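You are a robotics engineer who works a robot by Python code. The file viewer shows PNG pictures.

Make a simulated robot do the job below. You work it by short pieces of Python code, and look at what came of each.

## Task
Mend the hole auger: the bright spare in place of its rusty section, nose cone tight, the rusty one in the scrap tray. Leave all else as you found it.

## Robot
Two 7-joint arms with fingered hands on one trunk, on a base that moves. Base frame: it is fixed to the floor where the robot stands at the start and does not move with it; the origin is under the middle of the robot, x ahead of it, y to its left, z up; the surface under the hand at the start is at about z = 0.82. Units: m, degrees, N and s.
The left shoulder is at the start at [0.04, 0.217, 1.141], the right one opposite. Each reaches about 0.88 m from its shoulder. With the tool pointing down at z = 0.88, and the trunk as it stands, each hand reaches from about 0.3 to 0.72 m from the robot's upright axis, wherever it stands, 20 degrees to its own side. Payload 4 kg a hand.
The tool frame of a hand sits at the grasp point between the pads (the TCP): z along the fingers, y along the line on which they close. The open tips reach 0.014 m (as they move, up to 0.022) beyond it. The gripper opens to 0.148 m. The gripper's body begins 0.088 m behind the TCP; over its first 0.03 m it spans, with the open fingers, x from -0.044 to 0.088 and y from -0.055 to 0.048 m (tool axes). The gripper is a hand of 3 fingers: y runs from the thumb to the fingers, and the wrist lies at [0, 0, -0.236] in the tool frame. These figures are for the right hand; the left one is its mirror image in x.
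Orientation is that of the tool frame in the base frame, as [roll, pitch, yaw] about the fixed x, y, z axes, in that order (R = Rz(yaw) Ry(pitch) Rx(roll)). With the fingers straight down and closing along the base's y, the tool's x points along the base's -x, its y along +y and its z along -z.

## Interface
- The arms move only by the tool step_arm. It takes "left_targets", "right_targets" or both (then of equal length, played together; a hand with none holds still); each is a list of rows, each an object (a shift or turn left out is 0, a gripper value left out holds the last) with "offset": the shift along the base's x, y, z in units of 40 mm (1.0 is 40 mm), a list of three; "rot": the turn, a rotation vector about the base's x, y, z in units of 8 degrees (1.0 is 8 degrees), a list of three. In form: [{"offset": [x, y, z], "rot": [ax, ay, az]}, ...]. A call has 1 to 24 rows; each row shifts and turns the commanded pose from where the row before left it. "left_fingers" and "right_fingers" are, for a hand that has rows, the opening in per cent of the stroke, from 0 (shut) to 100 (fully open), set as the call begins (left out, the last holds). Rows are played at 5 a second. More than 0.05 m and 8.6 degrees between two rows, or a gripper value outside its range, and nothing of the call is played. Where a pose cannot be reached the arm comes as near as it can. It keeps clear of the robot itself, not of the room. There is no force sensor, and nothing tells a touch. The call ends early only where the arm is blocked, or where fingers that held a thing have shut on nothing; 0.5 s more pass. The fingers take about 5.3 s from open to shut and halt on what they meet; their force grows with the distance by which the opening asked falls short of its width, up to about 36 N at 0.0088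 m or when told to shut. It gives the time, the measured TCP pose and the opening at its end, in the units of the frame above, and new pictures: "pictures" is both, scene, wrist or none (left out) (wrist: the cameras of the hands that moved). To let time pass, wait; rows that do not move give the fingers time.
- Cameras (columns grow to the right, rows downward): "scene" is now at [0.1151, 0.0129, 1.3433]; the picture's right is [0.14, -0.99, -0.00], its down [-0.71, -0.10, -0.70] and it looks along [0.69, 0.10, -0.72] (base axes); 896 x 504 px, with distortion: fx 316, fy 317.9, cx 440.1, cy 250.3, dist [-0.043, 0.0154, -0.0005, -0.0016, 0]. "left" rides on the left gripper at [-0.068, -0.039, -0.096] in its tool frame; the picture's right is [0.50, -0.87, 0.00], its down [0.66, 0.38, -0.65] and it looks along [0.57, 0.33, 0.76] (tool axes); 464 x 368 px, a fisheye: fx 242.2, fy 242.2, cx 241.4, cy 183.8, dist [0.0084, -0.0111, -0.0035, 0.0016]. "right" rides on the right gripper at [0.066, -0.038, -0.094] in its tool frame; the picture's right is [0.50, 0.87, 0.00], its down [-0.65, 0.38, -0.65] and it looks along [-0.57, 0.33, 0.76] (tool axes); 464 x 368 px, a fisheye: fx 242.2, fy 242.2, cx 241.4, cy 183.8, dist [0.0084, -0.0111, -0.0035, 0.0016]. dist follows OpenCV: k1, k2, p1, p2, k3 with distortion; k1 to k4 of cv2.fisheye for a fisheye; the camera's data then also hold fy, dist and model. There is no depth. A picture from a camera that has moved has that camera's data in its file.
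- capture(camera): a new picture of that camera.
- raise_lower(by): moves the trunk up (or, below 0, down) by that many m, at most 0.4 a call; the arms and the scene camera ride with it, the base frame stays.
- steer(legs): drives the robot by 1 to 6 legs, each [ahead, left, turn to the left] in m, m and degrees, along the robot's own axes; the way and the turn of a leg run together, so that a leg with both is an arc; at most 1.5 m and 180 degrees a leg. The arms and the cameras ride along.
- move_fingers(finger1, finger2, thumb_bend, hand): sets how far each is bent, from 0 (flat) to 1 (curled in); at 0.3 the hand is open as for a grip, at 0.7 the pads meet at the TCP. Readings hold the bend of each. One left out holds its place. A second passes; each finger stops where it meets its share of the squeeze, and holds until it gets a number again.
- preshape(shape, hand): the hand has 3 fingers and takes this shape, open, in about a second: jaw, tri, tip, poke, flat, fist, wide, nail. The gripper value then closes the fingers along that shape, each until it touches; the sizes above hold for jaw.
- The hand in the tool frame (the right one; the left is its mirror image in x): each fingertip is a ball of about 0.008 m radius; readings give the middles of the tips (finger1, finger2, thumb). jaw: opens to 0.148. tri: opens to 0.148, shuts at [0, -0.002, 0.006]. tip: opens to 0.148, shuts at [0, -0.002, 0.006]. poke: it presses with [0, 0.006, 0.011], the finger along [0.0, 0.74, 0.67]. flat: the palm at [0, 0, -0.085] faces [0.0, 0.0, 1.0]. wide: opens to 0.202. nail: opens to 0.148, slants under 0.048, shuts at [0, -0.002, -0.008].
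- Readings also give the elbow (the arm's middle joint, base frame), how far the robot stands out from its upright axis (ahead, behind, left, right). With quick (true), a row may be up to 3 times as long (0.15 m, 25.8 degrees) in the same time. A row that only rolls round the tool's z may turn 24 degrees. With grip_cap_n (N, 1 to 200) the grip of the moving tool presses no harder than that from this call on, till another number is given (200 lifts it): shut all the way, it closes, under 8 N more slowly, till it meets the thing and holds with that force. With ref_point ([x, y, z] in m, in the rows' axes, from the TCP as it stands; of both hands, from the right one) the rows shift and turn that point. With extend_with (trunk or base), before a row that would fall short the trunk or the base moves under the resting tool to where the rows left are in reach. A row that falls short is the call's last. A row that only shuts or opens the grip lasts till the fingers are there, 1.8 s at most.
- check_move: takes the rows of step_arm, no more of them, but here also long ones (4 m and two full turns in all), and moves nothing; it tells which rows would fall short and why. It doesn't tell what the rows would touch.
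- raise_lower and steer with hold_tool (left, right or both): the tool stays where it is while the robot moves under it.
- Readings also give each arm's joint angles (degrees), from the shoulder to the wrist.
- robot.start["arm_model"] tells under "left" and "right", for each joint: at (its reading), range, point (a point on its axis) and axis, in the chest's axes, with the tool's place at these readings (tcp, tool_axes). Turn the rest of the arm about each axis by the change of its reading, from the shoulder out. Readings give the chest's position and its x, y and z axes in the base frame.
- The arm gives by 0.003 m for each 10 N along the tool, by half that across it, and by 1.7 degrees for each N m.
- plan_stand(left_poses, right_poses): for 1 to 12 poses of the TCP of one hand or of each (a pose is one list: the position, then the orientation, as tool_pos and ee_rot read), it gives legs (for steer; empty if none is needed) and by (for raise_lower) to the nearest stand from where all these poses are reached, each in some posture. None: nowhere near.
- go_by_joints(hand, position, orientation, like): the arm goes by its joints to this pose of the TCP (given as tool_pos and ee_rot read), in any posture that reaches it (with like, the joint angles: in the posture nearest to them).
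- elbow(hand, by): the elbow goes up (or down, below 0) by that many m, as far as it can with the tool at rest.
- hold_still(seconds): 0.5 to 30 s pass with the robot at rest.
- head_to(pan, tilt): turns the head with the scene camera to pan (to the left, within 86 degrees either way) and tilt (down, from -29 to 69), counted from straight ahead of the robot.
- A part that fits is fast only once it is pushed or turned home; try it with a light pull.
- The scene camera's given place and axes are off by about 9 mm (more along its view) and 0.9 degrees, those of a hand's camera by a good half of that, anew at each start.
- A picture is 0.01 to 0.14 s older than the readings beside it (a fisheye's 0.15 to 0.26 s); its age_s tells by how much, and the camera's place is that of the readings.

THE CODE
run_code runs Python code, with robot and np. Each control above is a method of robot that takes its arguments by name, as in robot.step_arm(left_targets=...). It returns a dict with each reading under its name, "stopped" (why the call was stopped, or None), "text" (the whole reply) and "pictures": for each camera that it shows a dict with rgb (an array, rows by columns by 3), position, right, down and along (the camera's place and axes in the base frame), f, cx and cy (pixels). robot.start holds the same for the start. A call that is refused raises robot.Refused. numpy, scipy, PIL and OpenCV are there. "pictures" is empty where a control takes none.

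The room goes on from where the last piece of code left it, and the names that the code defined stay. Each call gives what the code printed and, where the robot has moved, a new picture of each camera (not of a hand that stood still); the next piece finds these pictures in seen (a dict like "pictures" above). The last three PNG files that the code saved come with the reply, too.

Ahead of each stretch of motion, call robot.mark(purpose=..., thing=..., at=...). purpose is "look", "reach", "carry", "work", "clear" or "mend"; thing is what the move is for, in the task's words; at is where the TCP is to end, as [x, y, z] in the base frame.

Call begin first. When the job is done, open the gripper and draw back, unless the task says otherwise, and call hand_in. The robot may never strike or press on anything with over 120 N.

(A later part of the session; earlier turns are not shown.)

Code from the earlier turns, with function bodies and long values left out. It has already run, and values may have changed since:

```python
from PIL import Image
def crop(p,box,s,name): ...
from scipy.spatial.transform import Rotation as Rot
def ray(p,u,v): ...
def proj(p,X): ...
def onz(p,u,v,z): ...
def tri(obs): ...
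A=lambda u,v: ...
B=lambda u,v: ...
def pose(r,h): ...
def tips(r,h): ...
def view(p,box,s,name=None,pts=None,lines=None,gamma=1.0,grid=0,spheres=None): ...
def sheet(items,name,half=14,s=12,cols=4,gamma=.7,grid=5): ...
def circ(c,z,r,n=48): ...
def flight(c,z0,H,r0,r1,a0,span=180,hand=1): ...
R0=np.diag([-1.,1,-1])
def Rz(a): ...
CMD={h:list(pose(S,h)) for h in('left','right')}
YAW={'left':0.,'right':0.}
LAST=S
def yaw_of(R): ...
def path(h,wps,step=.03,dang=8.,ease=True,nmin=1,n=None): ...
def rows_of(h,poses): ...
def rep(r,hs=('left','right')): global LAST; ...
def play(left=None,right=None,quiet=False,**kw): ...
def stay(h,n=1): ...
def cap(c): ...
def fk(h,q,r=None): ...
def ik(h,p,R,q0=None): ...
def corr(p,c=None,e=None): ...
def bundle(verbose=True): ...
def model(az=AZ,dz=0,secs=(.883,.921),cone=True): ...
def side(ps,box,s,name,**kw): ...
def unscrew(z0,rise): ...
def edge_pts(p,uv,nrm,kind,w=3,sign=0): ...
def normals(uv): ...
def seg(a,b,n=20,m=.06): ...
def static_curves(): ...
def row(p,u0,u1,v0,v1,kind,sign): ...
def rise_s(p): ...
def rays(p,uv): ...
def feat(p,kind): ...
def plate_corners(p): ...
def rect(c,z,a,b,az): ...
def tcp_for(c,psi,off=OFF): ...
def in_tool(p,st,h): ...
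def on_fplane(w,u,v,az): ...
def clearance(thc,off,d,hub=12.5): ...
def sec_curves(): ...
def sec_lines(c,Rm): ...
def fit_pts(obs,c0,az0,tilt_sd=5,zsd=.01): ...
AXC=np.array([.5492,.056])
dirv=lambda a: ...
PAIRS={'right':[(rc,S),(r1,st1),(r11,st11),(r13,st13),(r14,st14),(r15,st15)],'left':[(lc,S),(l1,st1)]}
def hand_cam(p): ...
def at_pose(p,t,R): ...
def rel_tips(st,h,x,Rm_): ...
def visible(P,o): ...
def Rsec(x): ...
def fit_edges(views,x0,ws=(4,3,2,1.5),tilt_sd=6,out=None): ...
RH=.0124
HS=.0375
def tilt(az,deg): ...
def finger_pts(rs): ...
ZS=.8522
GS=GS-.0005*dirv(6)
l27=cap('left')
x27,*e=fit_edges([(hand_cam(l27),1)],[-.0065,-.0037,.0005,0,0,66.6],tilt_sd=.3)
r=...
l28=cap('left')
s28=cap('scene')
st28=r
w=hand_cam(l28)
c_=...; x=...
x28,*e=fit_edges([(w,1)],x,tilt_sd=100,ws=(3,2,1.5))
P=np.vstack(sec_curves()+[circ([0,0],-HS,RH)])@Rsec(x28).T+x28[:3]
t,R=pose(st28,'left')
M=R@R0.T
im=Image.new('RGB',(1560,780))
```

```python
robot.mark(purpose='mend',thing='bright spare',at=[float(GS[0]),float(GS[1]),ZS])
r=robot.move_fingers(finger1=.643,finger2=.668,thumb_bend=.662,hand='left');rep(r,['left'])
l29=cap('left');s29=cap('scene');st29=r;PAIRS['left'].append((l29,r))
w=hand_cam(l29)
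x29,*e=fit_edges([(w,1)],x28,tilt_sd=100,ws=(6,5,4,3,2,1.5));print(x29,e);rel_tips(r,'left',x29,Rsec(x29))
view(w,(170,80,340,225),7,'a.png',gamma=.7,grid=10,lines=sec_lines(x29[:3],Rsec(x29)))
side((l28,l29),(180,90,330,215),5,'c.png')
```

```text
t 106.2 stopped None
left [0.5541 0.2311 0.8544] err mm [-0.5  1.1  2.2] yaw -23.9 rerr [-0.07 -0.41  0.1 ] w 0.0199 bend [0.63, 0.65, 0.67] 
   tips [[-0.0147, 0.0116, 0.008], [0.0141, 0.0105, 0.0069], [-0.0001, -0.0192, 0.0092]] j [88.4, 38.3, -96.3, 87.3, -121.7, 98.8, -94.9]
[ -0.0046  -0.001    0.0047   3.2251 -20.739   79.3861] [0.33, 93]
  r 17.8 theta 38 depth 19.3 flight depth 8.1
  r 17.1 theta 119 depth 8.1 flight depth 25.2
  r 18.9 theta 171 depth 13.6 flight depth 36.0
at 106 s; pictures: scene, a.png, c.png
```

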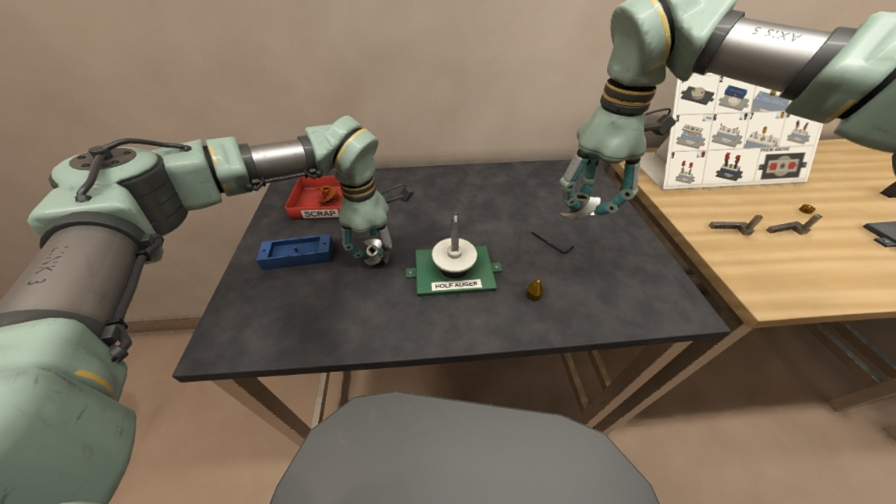

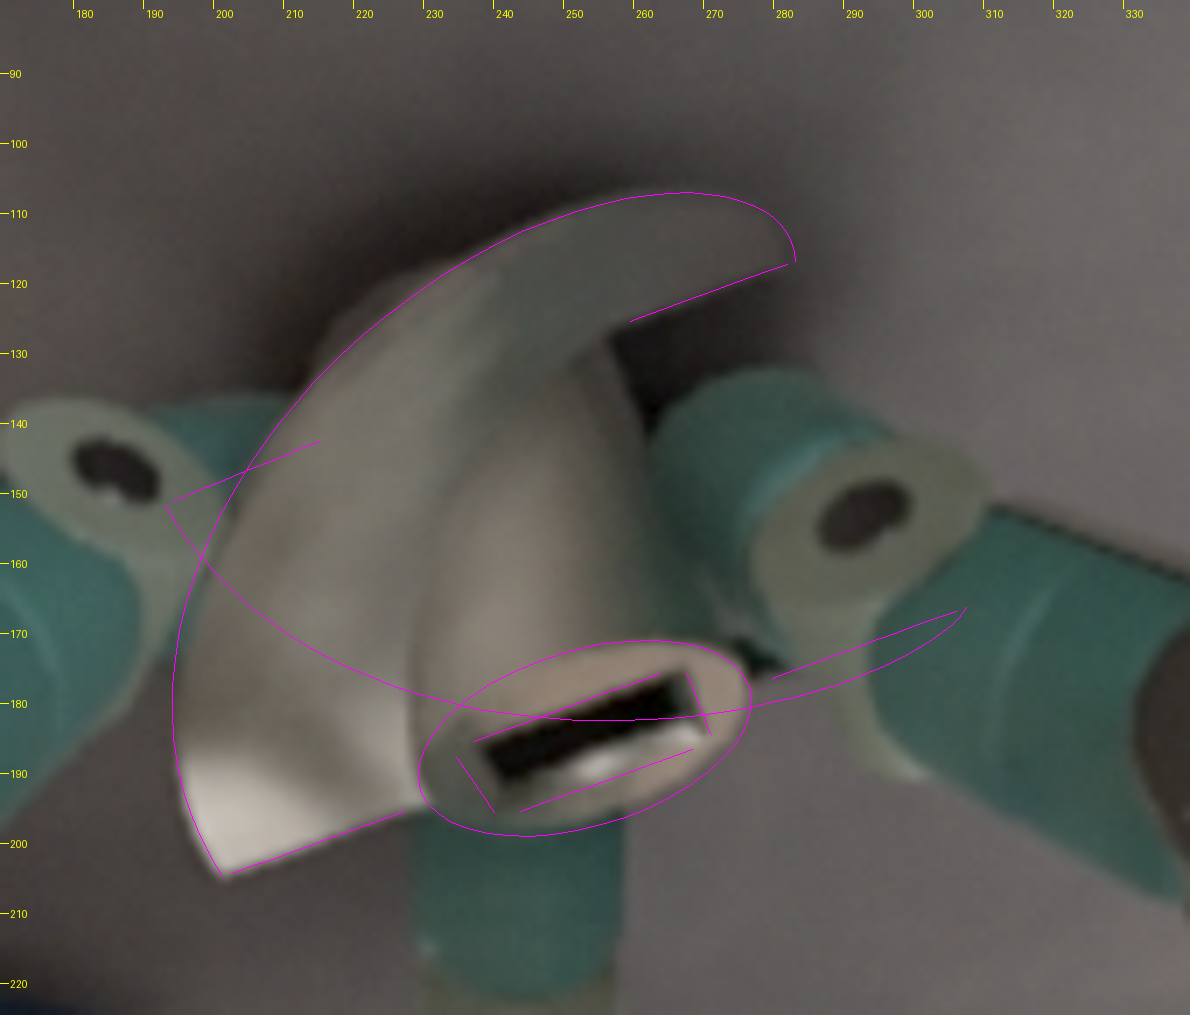

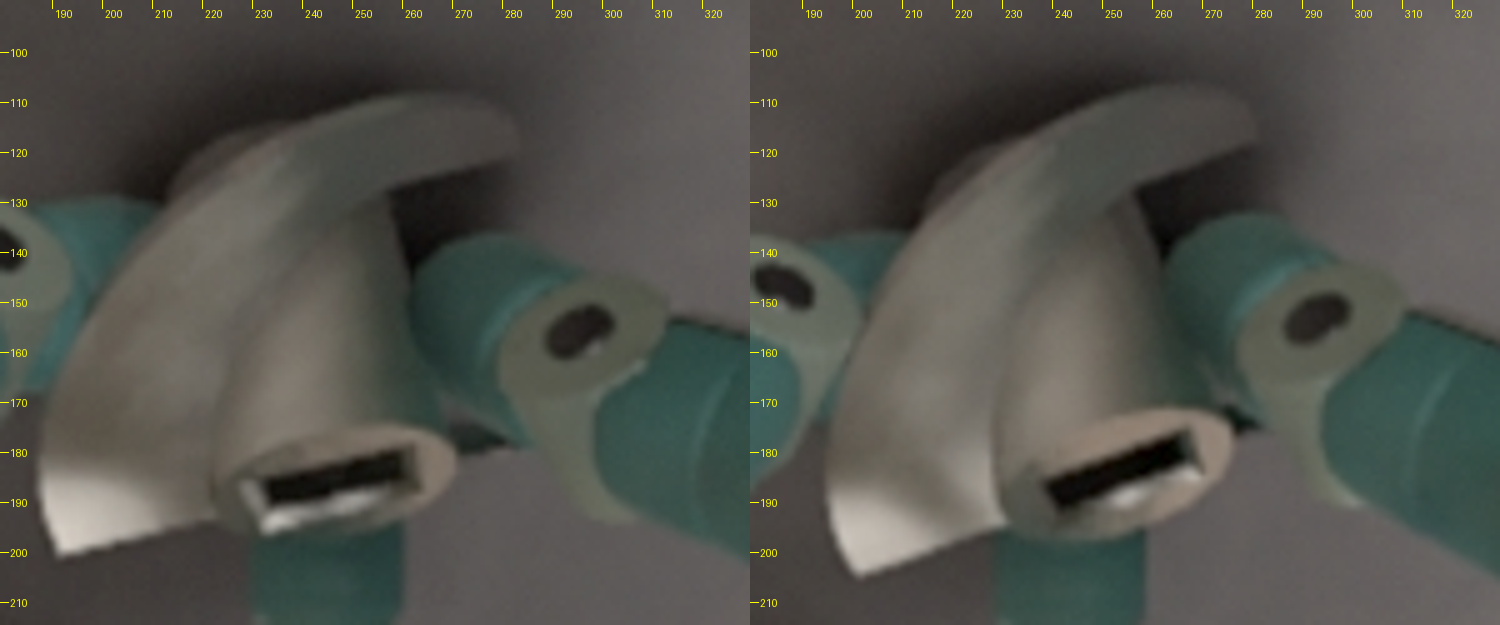

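```python
SAZ=102.8
def hand_for(x,top,az=SAZ,near=0):
    psi=az-x[5];psi+=180*np.round((near-psi)/180)
    tv=-Rz(psi)@np.radians([x[3],x[4],0]);M=Rot.from_rotvec(tv).as_matrix()@Rz(psi)
    return (np.array(top)-M@x[:3],psi,tv)
H1=hand_for(x29,np.r_[AXC,1.022],near=20);H2=hand_for(x29,np.r_[AXC,.922],near=20);print(H1,H2)
print(robot.check_move(left_targets=rows_of('left',path('left',[(np.r_[GS,.95],-24),H1,H2],step=.04)))['text'][:400])
robot.mark(purpose='carry',thing='bright spare',at=[float(v) for v in H2[0]])
r=play(left=path('left',[(np.r_[GS,.872],-24)],n=3))
l30=cap('left');s30=cap('scene');st30=r;PAIRS['left'].append((l30,r))
w=hand_cam(l30)
x30,*e=fit_edges([(w,1)],x29,tilt_sd=100,ws=(6,5,4,3,2,1.5));print(x30,e);rel_tips(r,'left',x30,Rsec(x30))
view(w,(170,80,340,225),7,'a.png',gamma=.7,grid=10,lines=sec_lines(x30[:3],Rsec(x30)))
side((l29,l30),(180,90,330,215),5,'c.png')
```

```text
(array([0.5513, 0.0577, 1.016 ]), np.float64(23.413917399559764), array([-0.1955,  0.3098,  0.    ])) (array([0.5513, 0.0577, 0.916 ]), np.float64(23.413917399559764), array([-0.1955,  0.3098,  0.    ]))
every row is in reach
left fingertips at the last pose, as now bent (base frame): [[0.556, 0.073, 0.902], [0.532, 0.061, 0.914], [0.556, 0.039, 0.909]]
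t 107.3 stopped None
left [0.5545 0.232  0.8728] err mm [-0.1  2.   0.8] yaw -23.9 rerr [-0.03 -0.31  0.1 ] w 0.0201 bend [0.63, 0.65, 0.67] 
   tips [[-0.0147, 0.0116, 0.008], [0.0141, 0.0105, 0.0069], [0.0, -0.0183, 0.0097]] j [90.6, 38.6, -96.4, 87.9, -120.9, 100.7, -95.7]
[ -0.0059  -0.0022   0.0033   6.7421 -23.5598  74.3104] [0.21, 91]
  r 18.4 theta 34 depth 20.1 flight depth 7.2
  r 16.7 theta 119 depth 7.5 flight depth 25.1
  r 17.6 theta 162 depth 12.4 flight depth 34.3
at 107 s; pictures: scene, left, a.png, c.png
```

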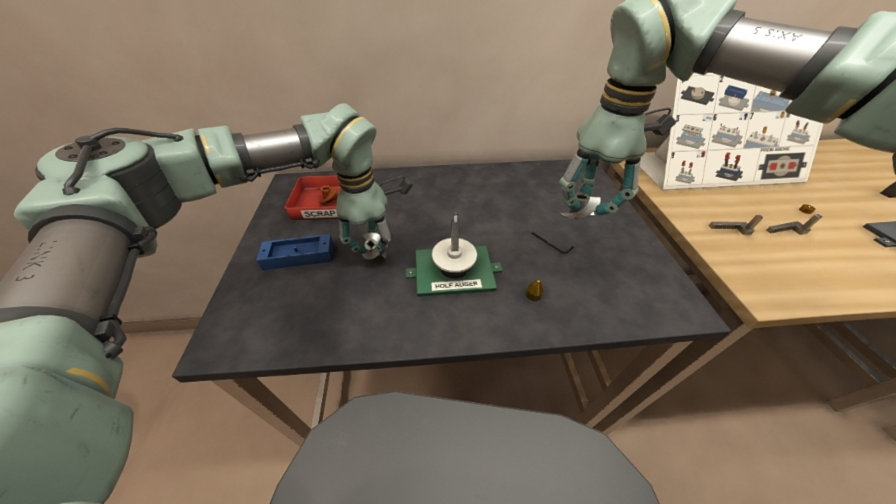

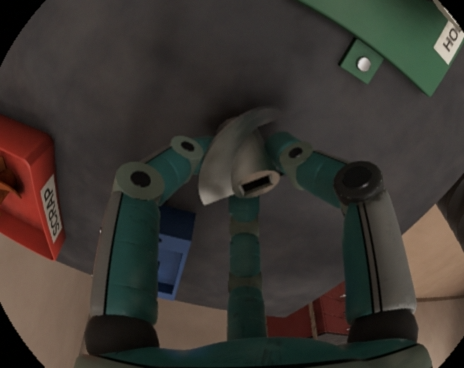

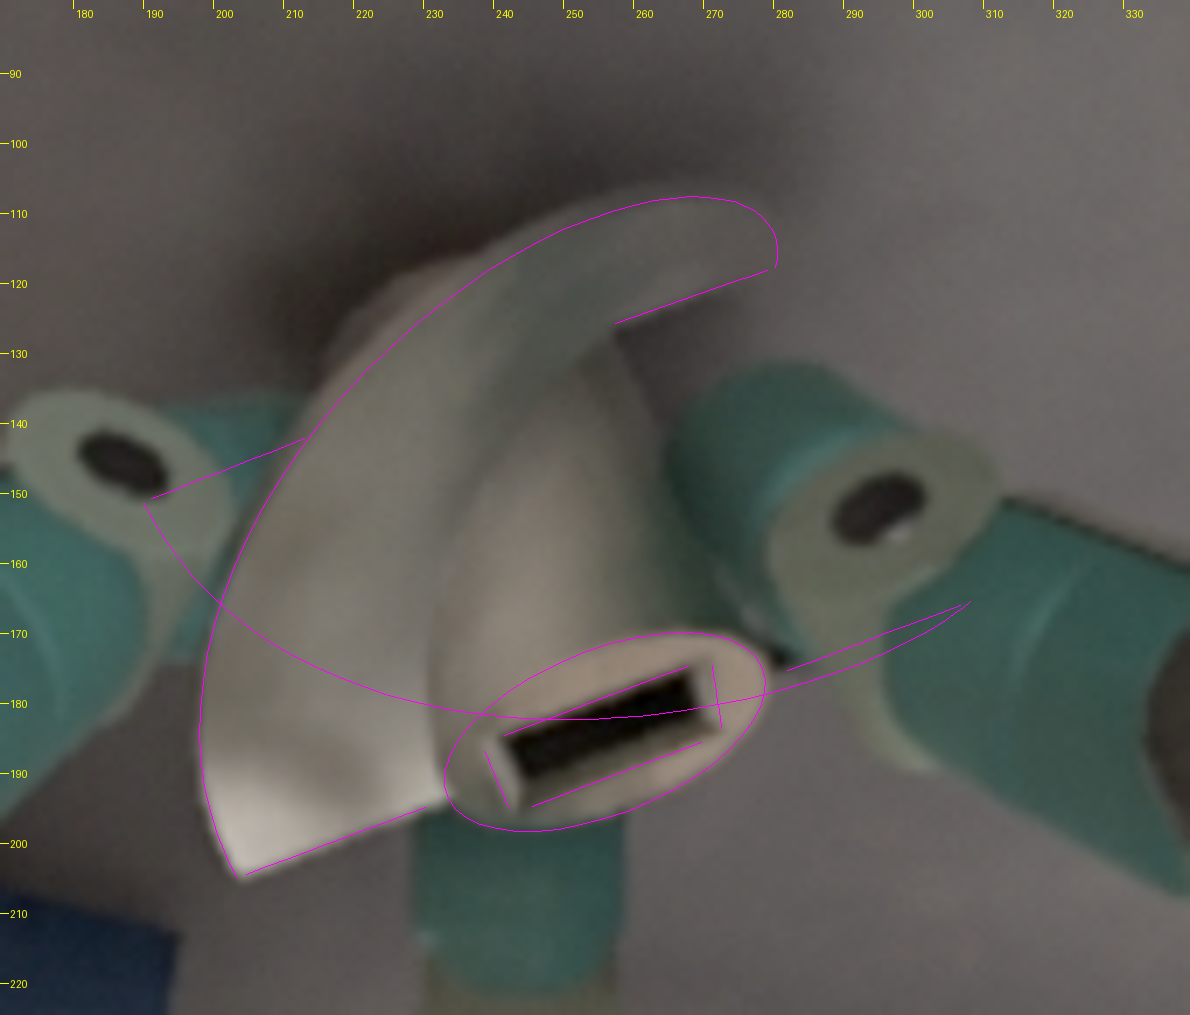

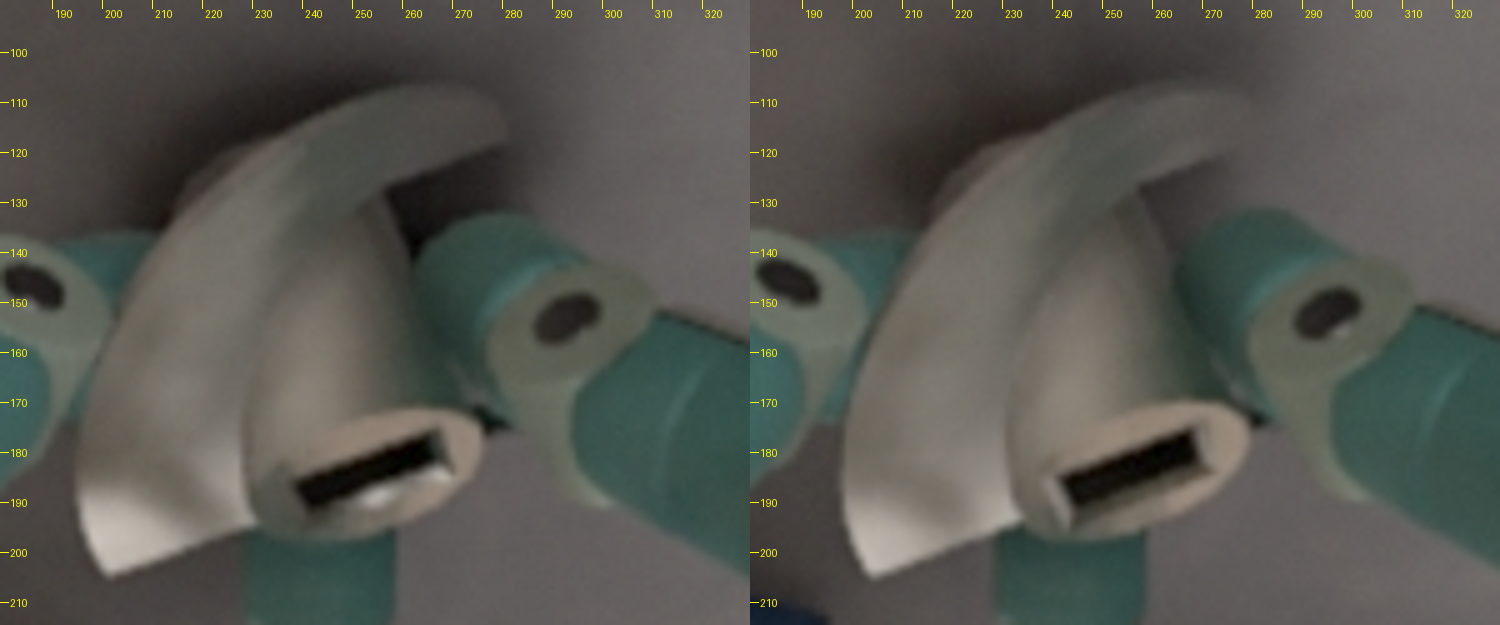

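```python
xs=np.array([-.0058,-.002,.0035,6,-22.5,76])
CMD['left'][0]=CMD['left'][0]+np.array([-.0004,.001,.0003])
H1=hand_for(xs,np.r_[AXC,1.024],near=20)
ps=path('left',[(np.array([.553,.205,1.02]),5,H1[2]*.55),(H1[0]+[0,.03,.008],H1[1]-3,H1[2]*.95),H1],step=.028);print(len(ps))
c=robot.check_move(left_targets=rows_of('left',ps))['text'];print(c[:200])
if c.startswith('every'): r=play(left=ps)
l31=cap('left');s31=cap('scene');r31=cap('right');st31=r;PAIRS['left'].append((l31,r));PAIRS['right'].append((r31,r))
w=hand_cam(l31)
x31,*e=fit_edges([(w,1)],x30,tilt_sd=100,ws=(4,3,2,1.5));print(x31,e)
def to_world(x,st,h):
    t,R=pose(st,h);M=R@R0.T;Rm=M@Rsec(x);zv=Rm[:,2];ax=np.cross([0,0,1],zv);tv=ax/max(np.linalg.norm(ax),1e-9)*np.arccos(zv[2])
    Rr=Rot.from_rotvec(tv).as_matrix().T@Rm
    return np.r_[t+M@x[:3],np.degrees(tv[:2]),np.degrees(np.arctan2(Rr[1,0],Rr[0,0]))]
xw=to_world(x31,r,'left');print(xw)
def shaft(c=None,az=None,dz=0):
    c=AXC if c is None else c;az=SAZ if az is None else az
    a=rect(c,.883+dz,.014,.008,az);b=rect(c,.9585+dz,.014,.008,az)
    return [b,circ(c,.975+dz,.004),circ(c,.8695+dz,.0452)]+[seg(a[i],b[i],8,0) for i in range(4)]
L=sec_lines(xw[:3],Rsec(xw))+shaft()
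view(at_pose(l31,*pose(r,'left')),(160,0,330,225),5.5,'a.png',gamma=.7,grid=10,lines=L)
def both(q,box,s,name,L,**kw):
    w_,h_=int((box[2]-box[0])*s),int((box[3]-box[1])*s);im=Image.new('RGB',(2*w_,h_))
    im.paste(view(q,box,s,gamma=.7,grid=10),(0,0));im.paste(view(q,box,s,gamma=.7,grid=10,lines=L,**kw),(w_,0));im.save(name)
both(corr(r31),(150,210,220,325),10,'b.png',L);both(corr(s31),(425,175,485,265),12,'c.png',L)
```

```text
12
every row is in reach
left fingertips at the last pose, as now bent (base frame): [[0.557, 0.073, 1.004], [0.534, 0.06, 1.016], [0.558, 0.04, 1.011]]
t 111.1 stopped None
left [0.5524 0.0587 1.0196] err mm [ 0.3 -0.4  1.2] yaw 25.4 rerr [-0.03 -0.3  -0.08] w 0.0199 bend [0.63, 0.65, 0.67] 
   tips [[-0.0147, 0.0116, 0.008], [0.0141, 0.0105, 0.0069], [0.0, -0.0183, 0.0097]] j [98.3, 16.3, -86.5, 59.6, -106.1, 123.9, -58.9]
[ -0.0058  -0.0022   0.0033   5.8141 -23.7798  75.2672] [0.29, 122]
[  0.5495   0.0553   1.0251   0.3875  -1.5167 102.0935]
at 111 s; pictures: scene, left, a.png, b.png, c.png
```

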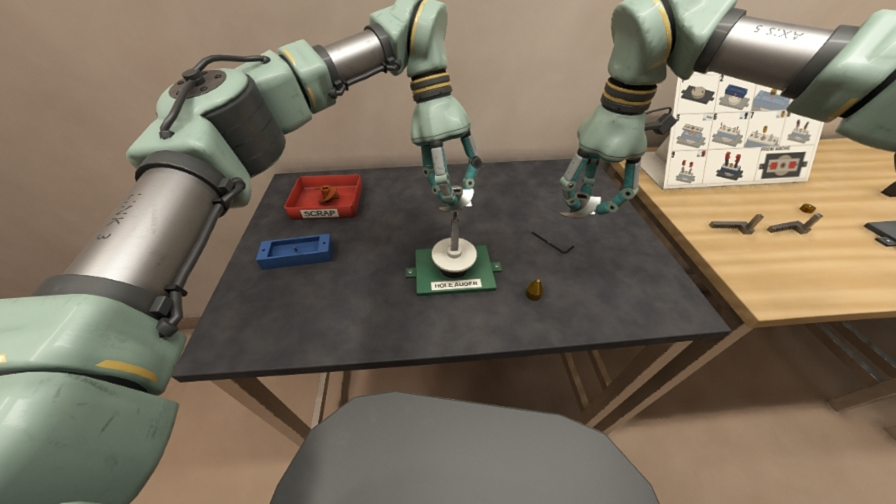

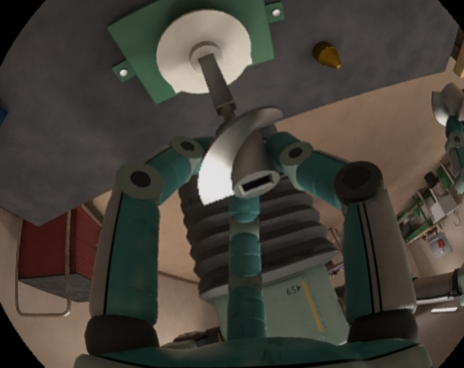

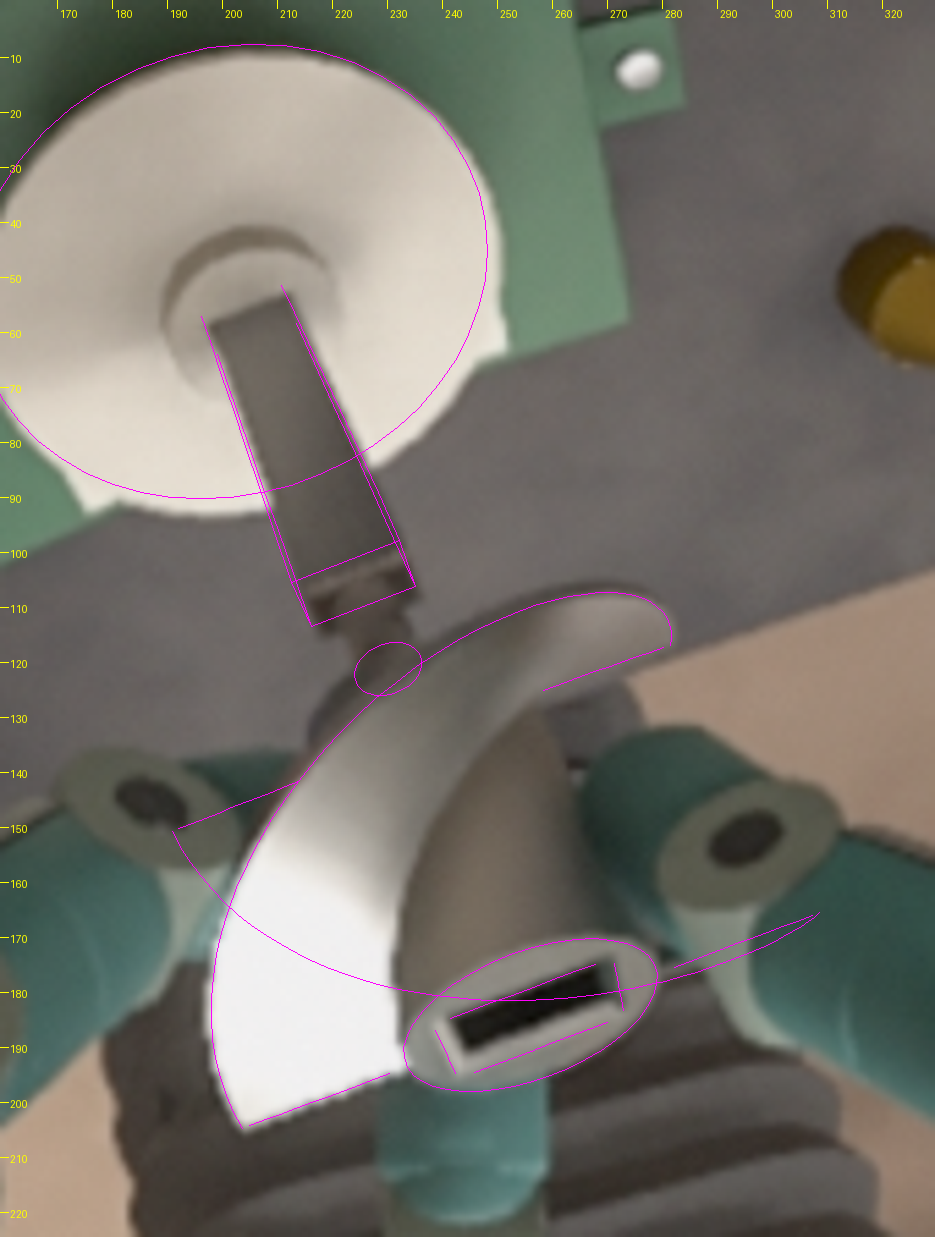

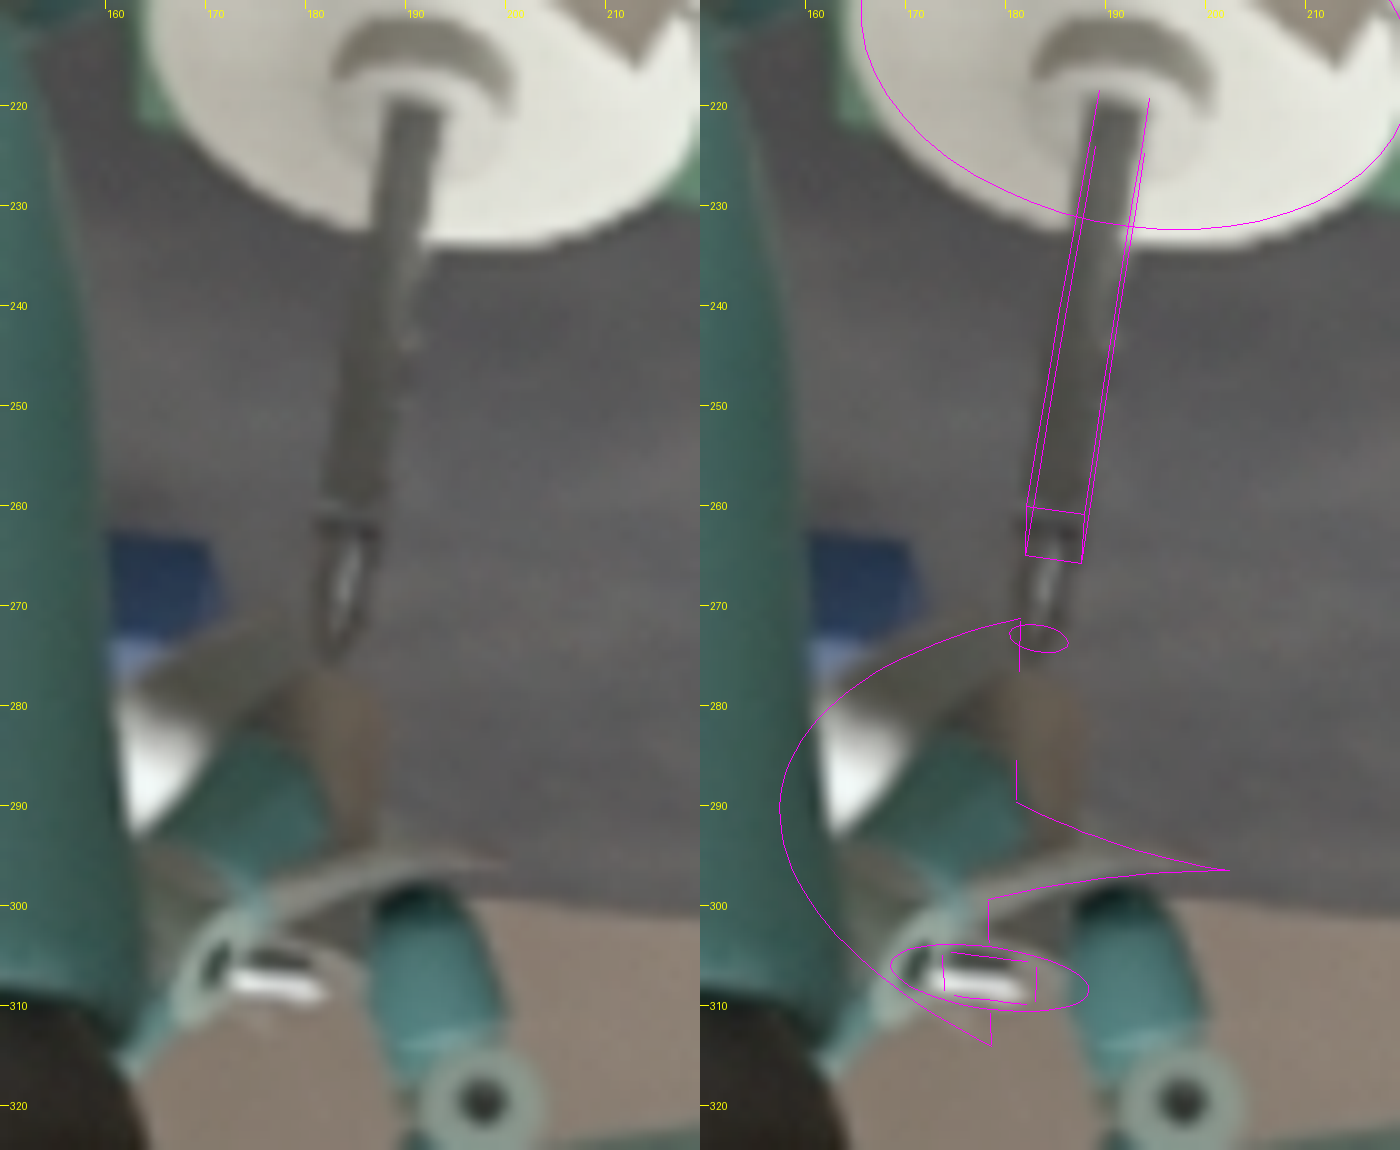

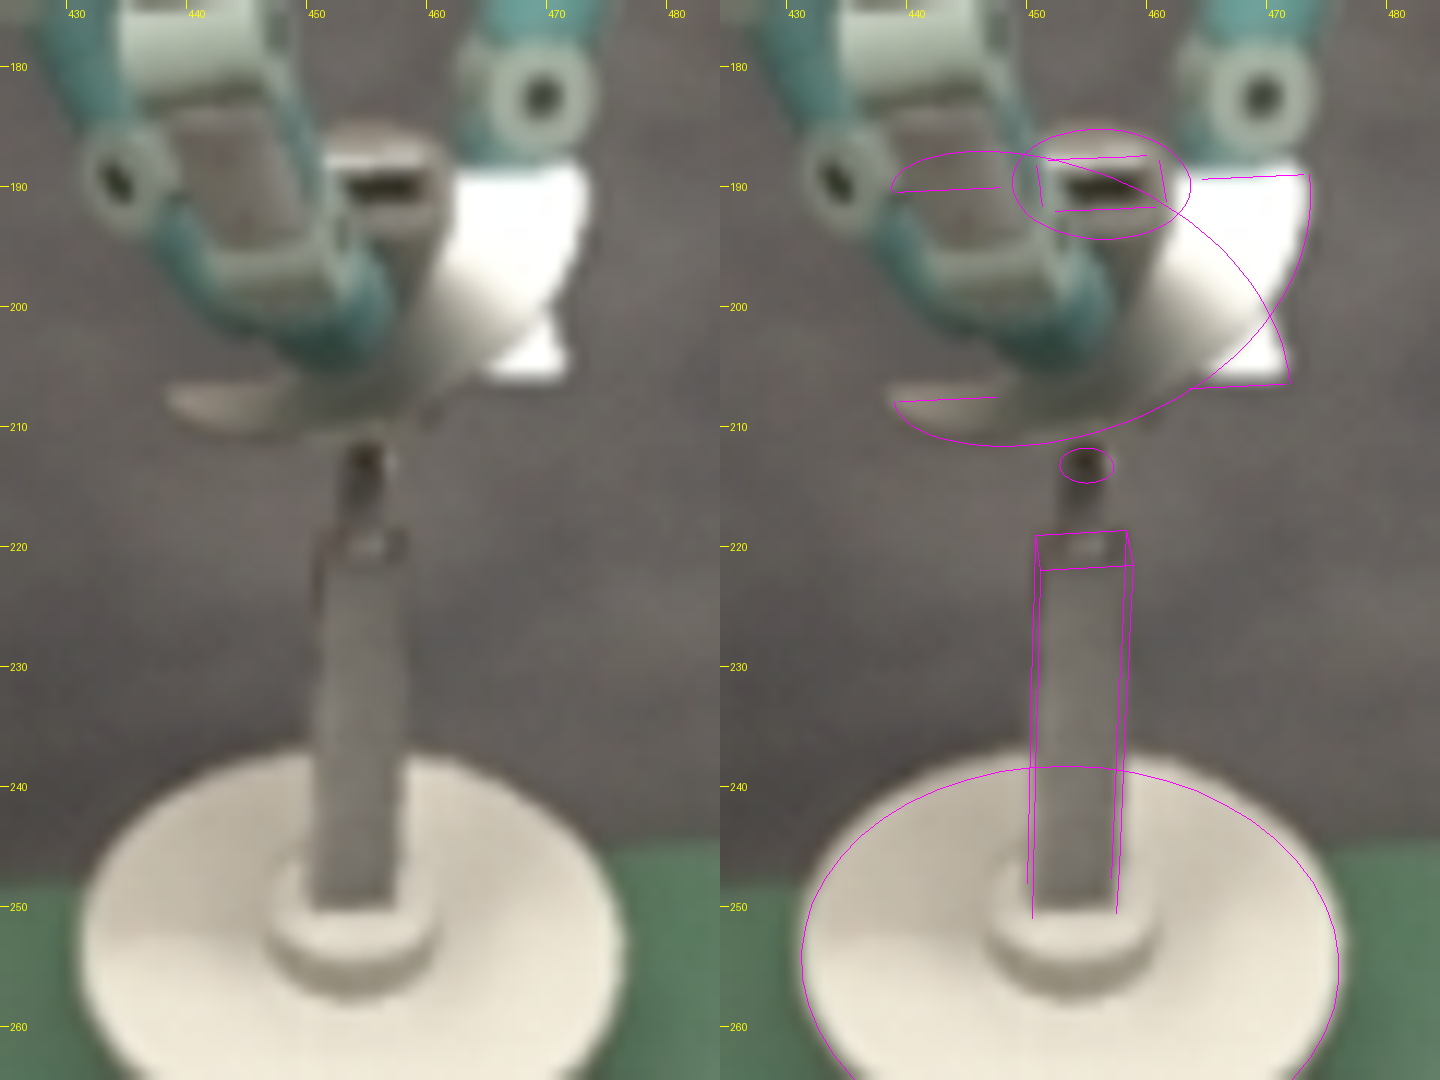

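```python
def capavg(c,n=6):
    P=[cap(c) for _ in range(n)];p=P[0];p['rgb']=np.mean([x['rgb'].astype(float) for x in P],0);return p
r31a=capavg('right');s31a=capavg('scene');l31a=capavg('left',3)
def stretch(q,lo,hi):
    w=dict(q);w['rgb']=np.clip((q['rgb']-lo)/(hi-lo),0,1)*255;return w
def nudge(q,du,dv):
    w=dict(q);w['cx']=q['cx']+du;w['cy']=q['cy']+dv;return w
def hub_lines(q,x):
    Rm=Rsec(x);o=Rm.T@(q['position']-x[:3]);a=np.arctan2(o[1],o[0]);b=np.arccos(RH/np.hypot(o[0],o[1]))
    return [seg(np.array([RH*np.cos(t),RH*np.sin(t),0]),np.array([RH*np.cos(t),RH*np.sin(t),-HS]),6,0)@Rm.T+x[:3] for t in(a+b,a-b)]+[circ([0,0],-HS,RH)@Rm.T+x[:3]]
qr=nudge(corr(r31a),-.6,1.0)
both(stretch(qr,45,115),(155,245,210,320),14,'b.png',sec_lines(xw[:3],Rsec(xw))+shaft()+hub_lines(qr,xw))
ql=at_pose(l31a,*pose(st31,'left'))
both(stretch(ql,30,150),(195,85,295,210),8,'a.png',sec_lines(xw[:3],Rsec(xw))+shaft(AXC+[-.0005,0],dz=.002)+hub_lines(ql,xw))
qs=corr(s31a)
xj,*e=fit_edges([(ql,1),(qr,1),(qs,1)],xw,ws=(2,1.5,1.5));print(xj,e,'bottom',xj[:3]+Rsec(xj)@[0,0,-HS],'single',xw[:3]+Rsec(xw)@[0,0,-HS])
```

```text
[  0.5506   0.0556   1.0258   0.9555  -1.4852 100.5826] [0.33, 271] bottom [0.5516 0.0562 0.9884] single [0.5505 0.0556 0.9876]
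at 111 s; pictures: b.png, a.png
```

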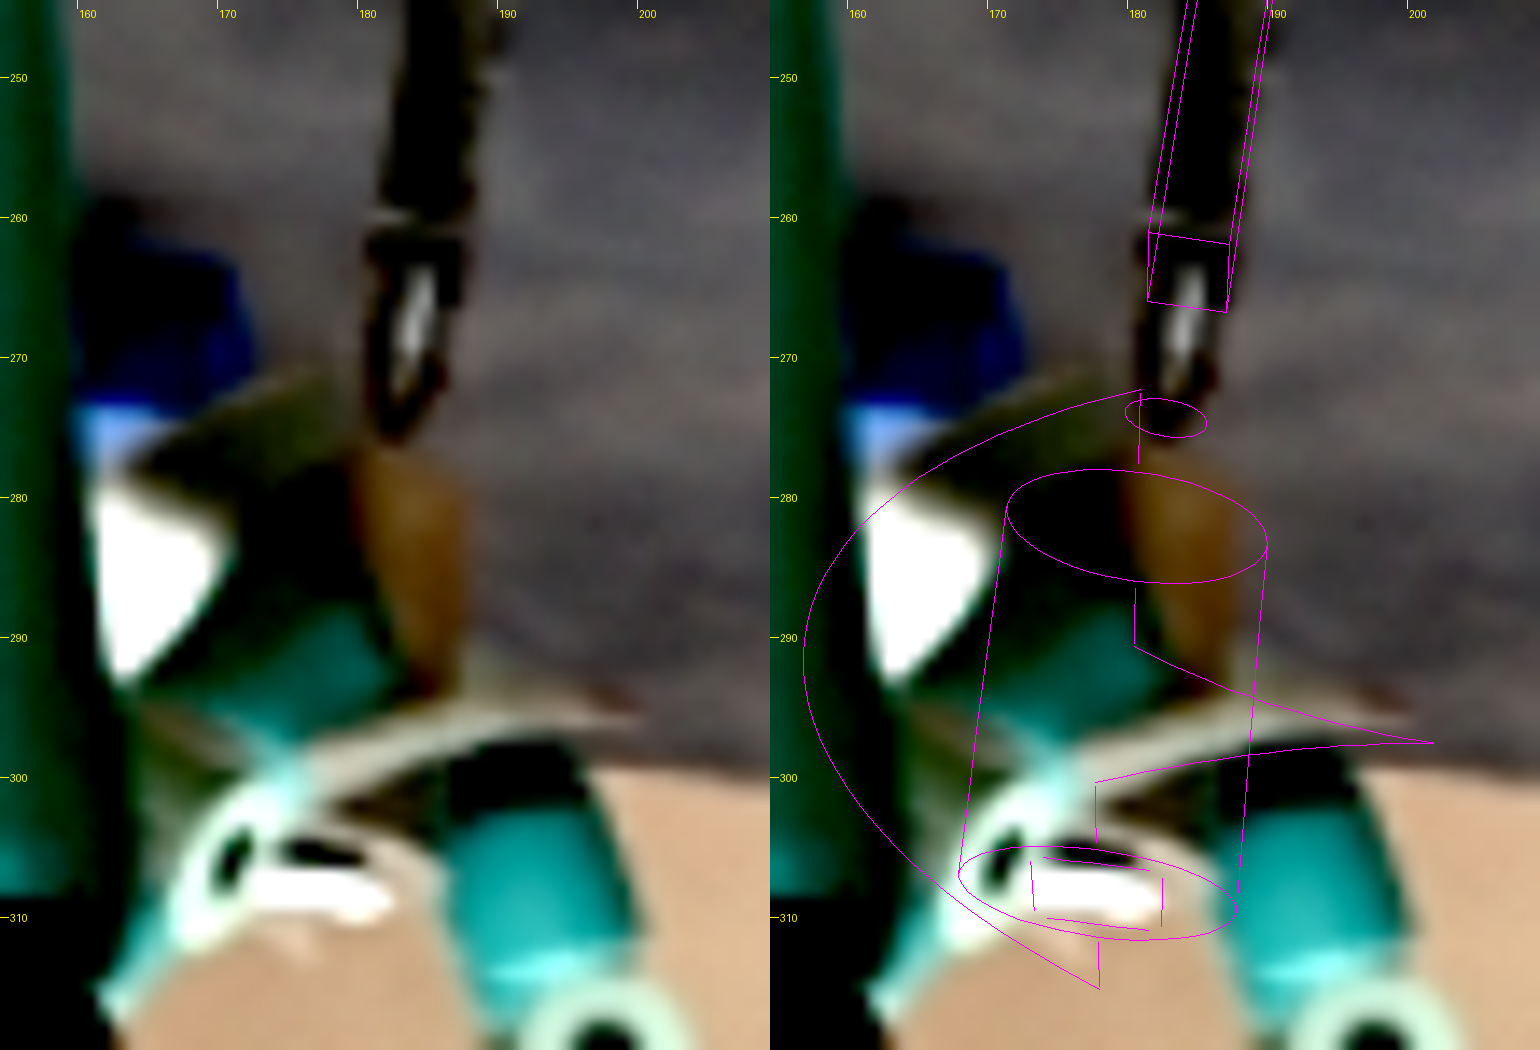

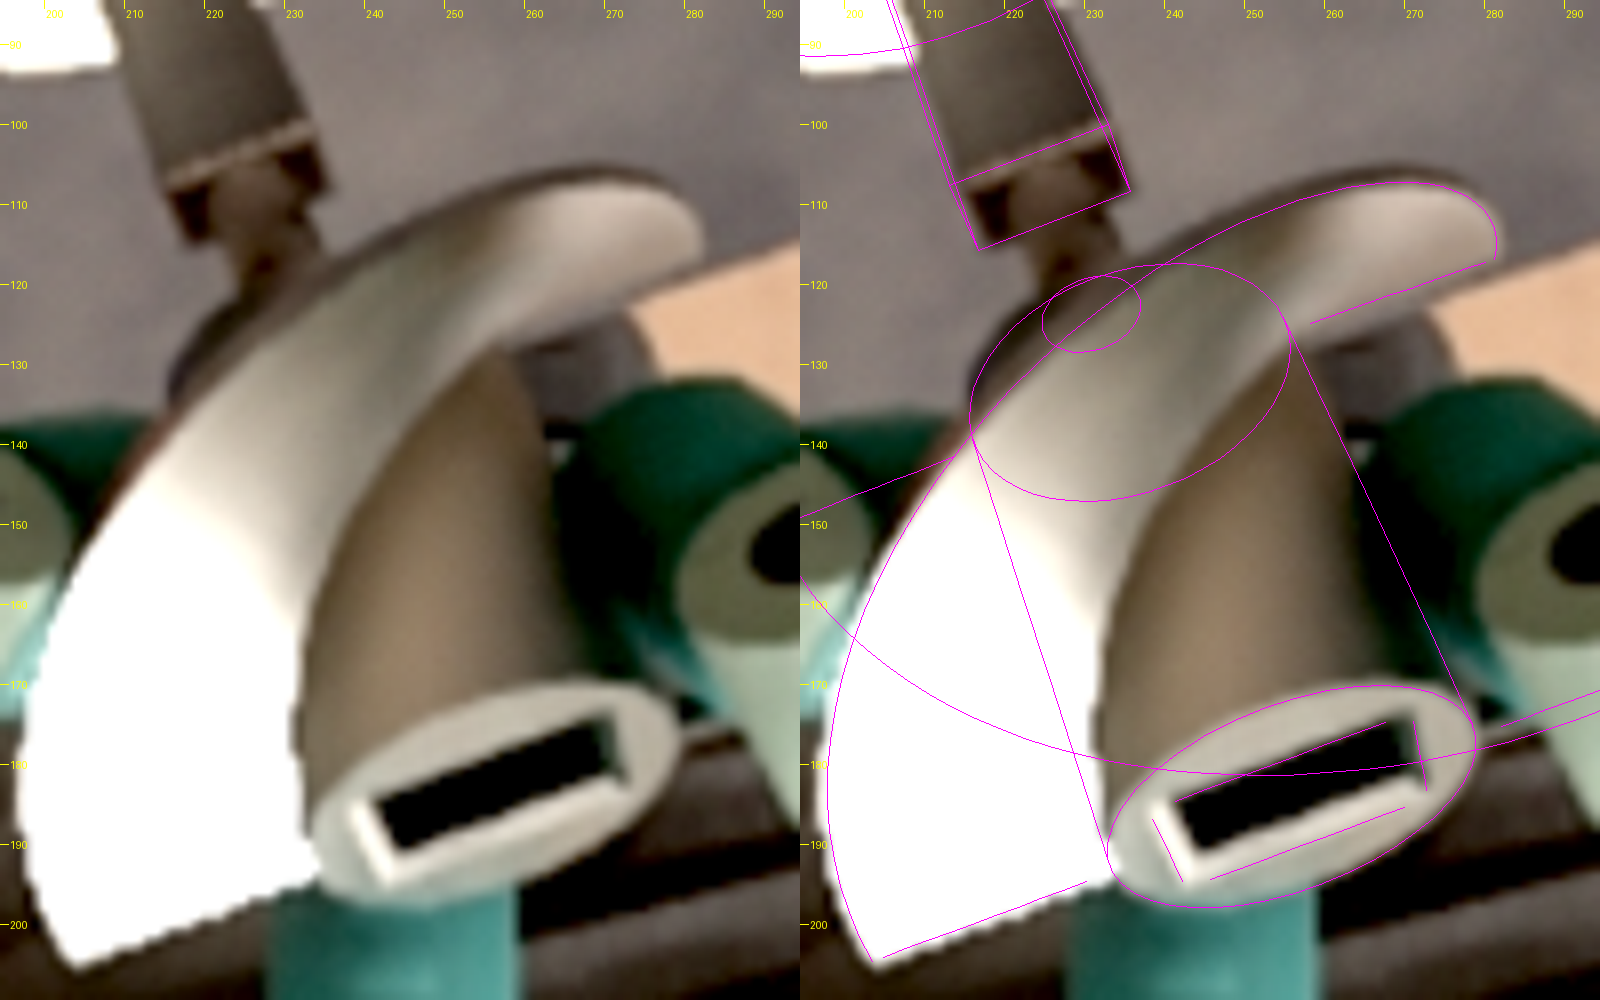

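```python
def moved(h,shift,rv=(0,0,0),about=(0,0,0)):
    """waypoint: commanded pose turned by rv (deg, base axes) about TCP+about, then shifted"""
    p,R=CMD[h];D=Rot.from_rotvec(rv,degrees=True).as_matrix();a=np.array(about,float)
    R2=D@R;M=R2@R0.T;zv=M[:,2];ax=np.cross([0,0,1],zv);tv=ax/max(np.linalg.norm(ax),1e-12)*np.arccos(min(1,zv[2]))
    Rr=Rot.from_rotvec(tv).as_matrix().T@M;y=np.degrees(np.arctan2(Rr[1,0],Rr[0,0]));y+=360*np.round((YAW[h]-y)/360)
    return (p+a-D@a+np.array(shift),y,tv)
ab=np.array([.551,.056,.988])-pose(st31,'left')[0]
r=play(left=path('left',[moved('left',(-.0018,.0001,-.008),(-.6,1.5,1.2),ab)],n=2))
def look_l(xin,boxl=(185,80,295,215)):
    global ql,qr,qs,xw
    r=LAST;l=capavg('left',2);ql=at_pose(l,*pose(r,'left'));qr=nudge(corr({**capavg('right',4),**{k:r31a[k] for k in('position','right','down','along')}}),-.6,1.0);qs=corr(capavg('scene',3))
    x,*e=fit_edges([(hand_cam(l),1)],xin,tilt_sd=100,ws=(4,3,2,1.5));xw=to_world(x,r,'left');print('in hand',x,e,'\nworld',xw,'bottom',xw[:3]+Rsec(xw)@[0,0,-HS])
    L=sec_lines(xw[:3],Rsec(xw))+shaft()
    both(stretch(qr,35,150),(155,215,215,320),11,'b.png',L+hub_lines(qr,xw))
    both(stretch(ql,20,190),boxl,7,'a.png',L+hub_lines(ql,xw))
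    both(qs,(425,175,485,265),11,'c.png',L)
    return x
x32=look_l(x31)
```

```text
t 112.0 stopped None
left [0.5513 0.0604 1.0102] err mm [ 0.3  0.8 -0.1] yaw 26.8 rerr [-0.11  0.21  0.01] w 0.0199 bend [0.63, 0.65, 0.67] 
   tips [[-0.0147, 0.0116, 0.008], [0.0141, 0.0105, 0.0069], [0.0, -0.0183, 0.0097]] j [97.2, 16.3, -86.4, 58.4, -105.3, 124.0, -58.6]
in hand [ -0.0057  -0.0022   0.0035   5.8081 -23.0365  74.0036] [0.29, 124] 
world [  0.5488   0.0571   1.016   -0.6364   1.1413 102.0773] bottom [0.5481 0.0567 0.9785]
at 112 s; pictures: scene, left, b.png, a.png, c.png
```

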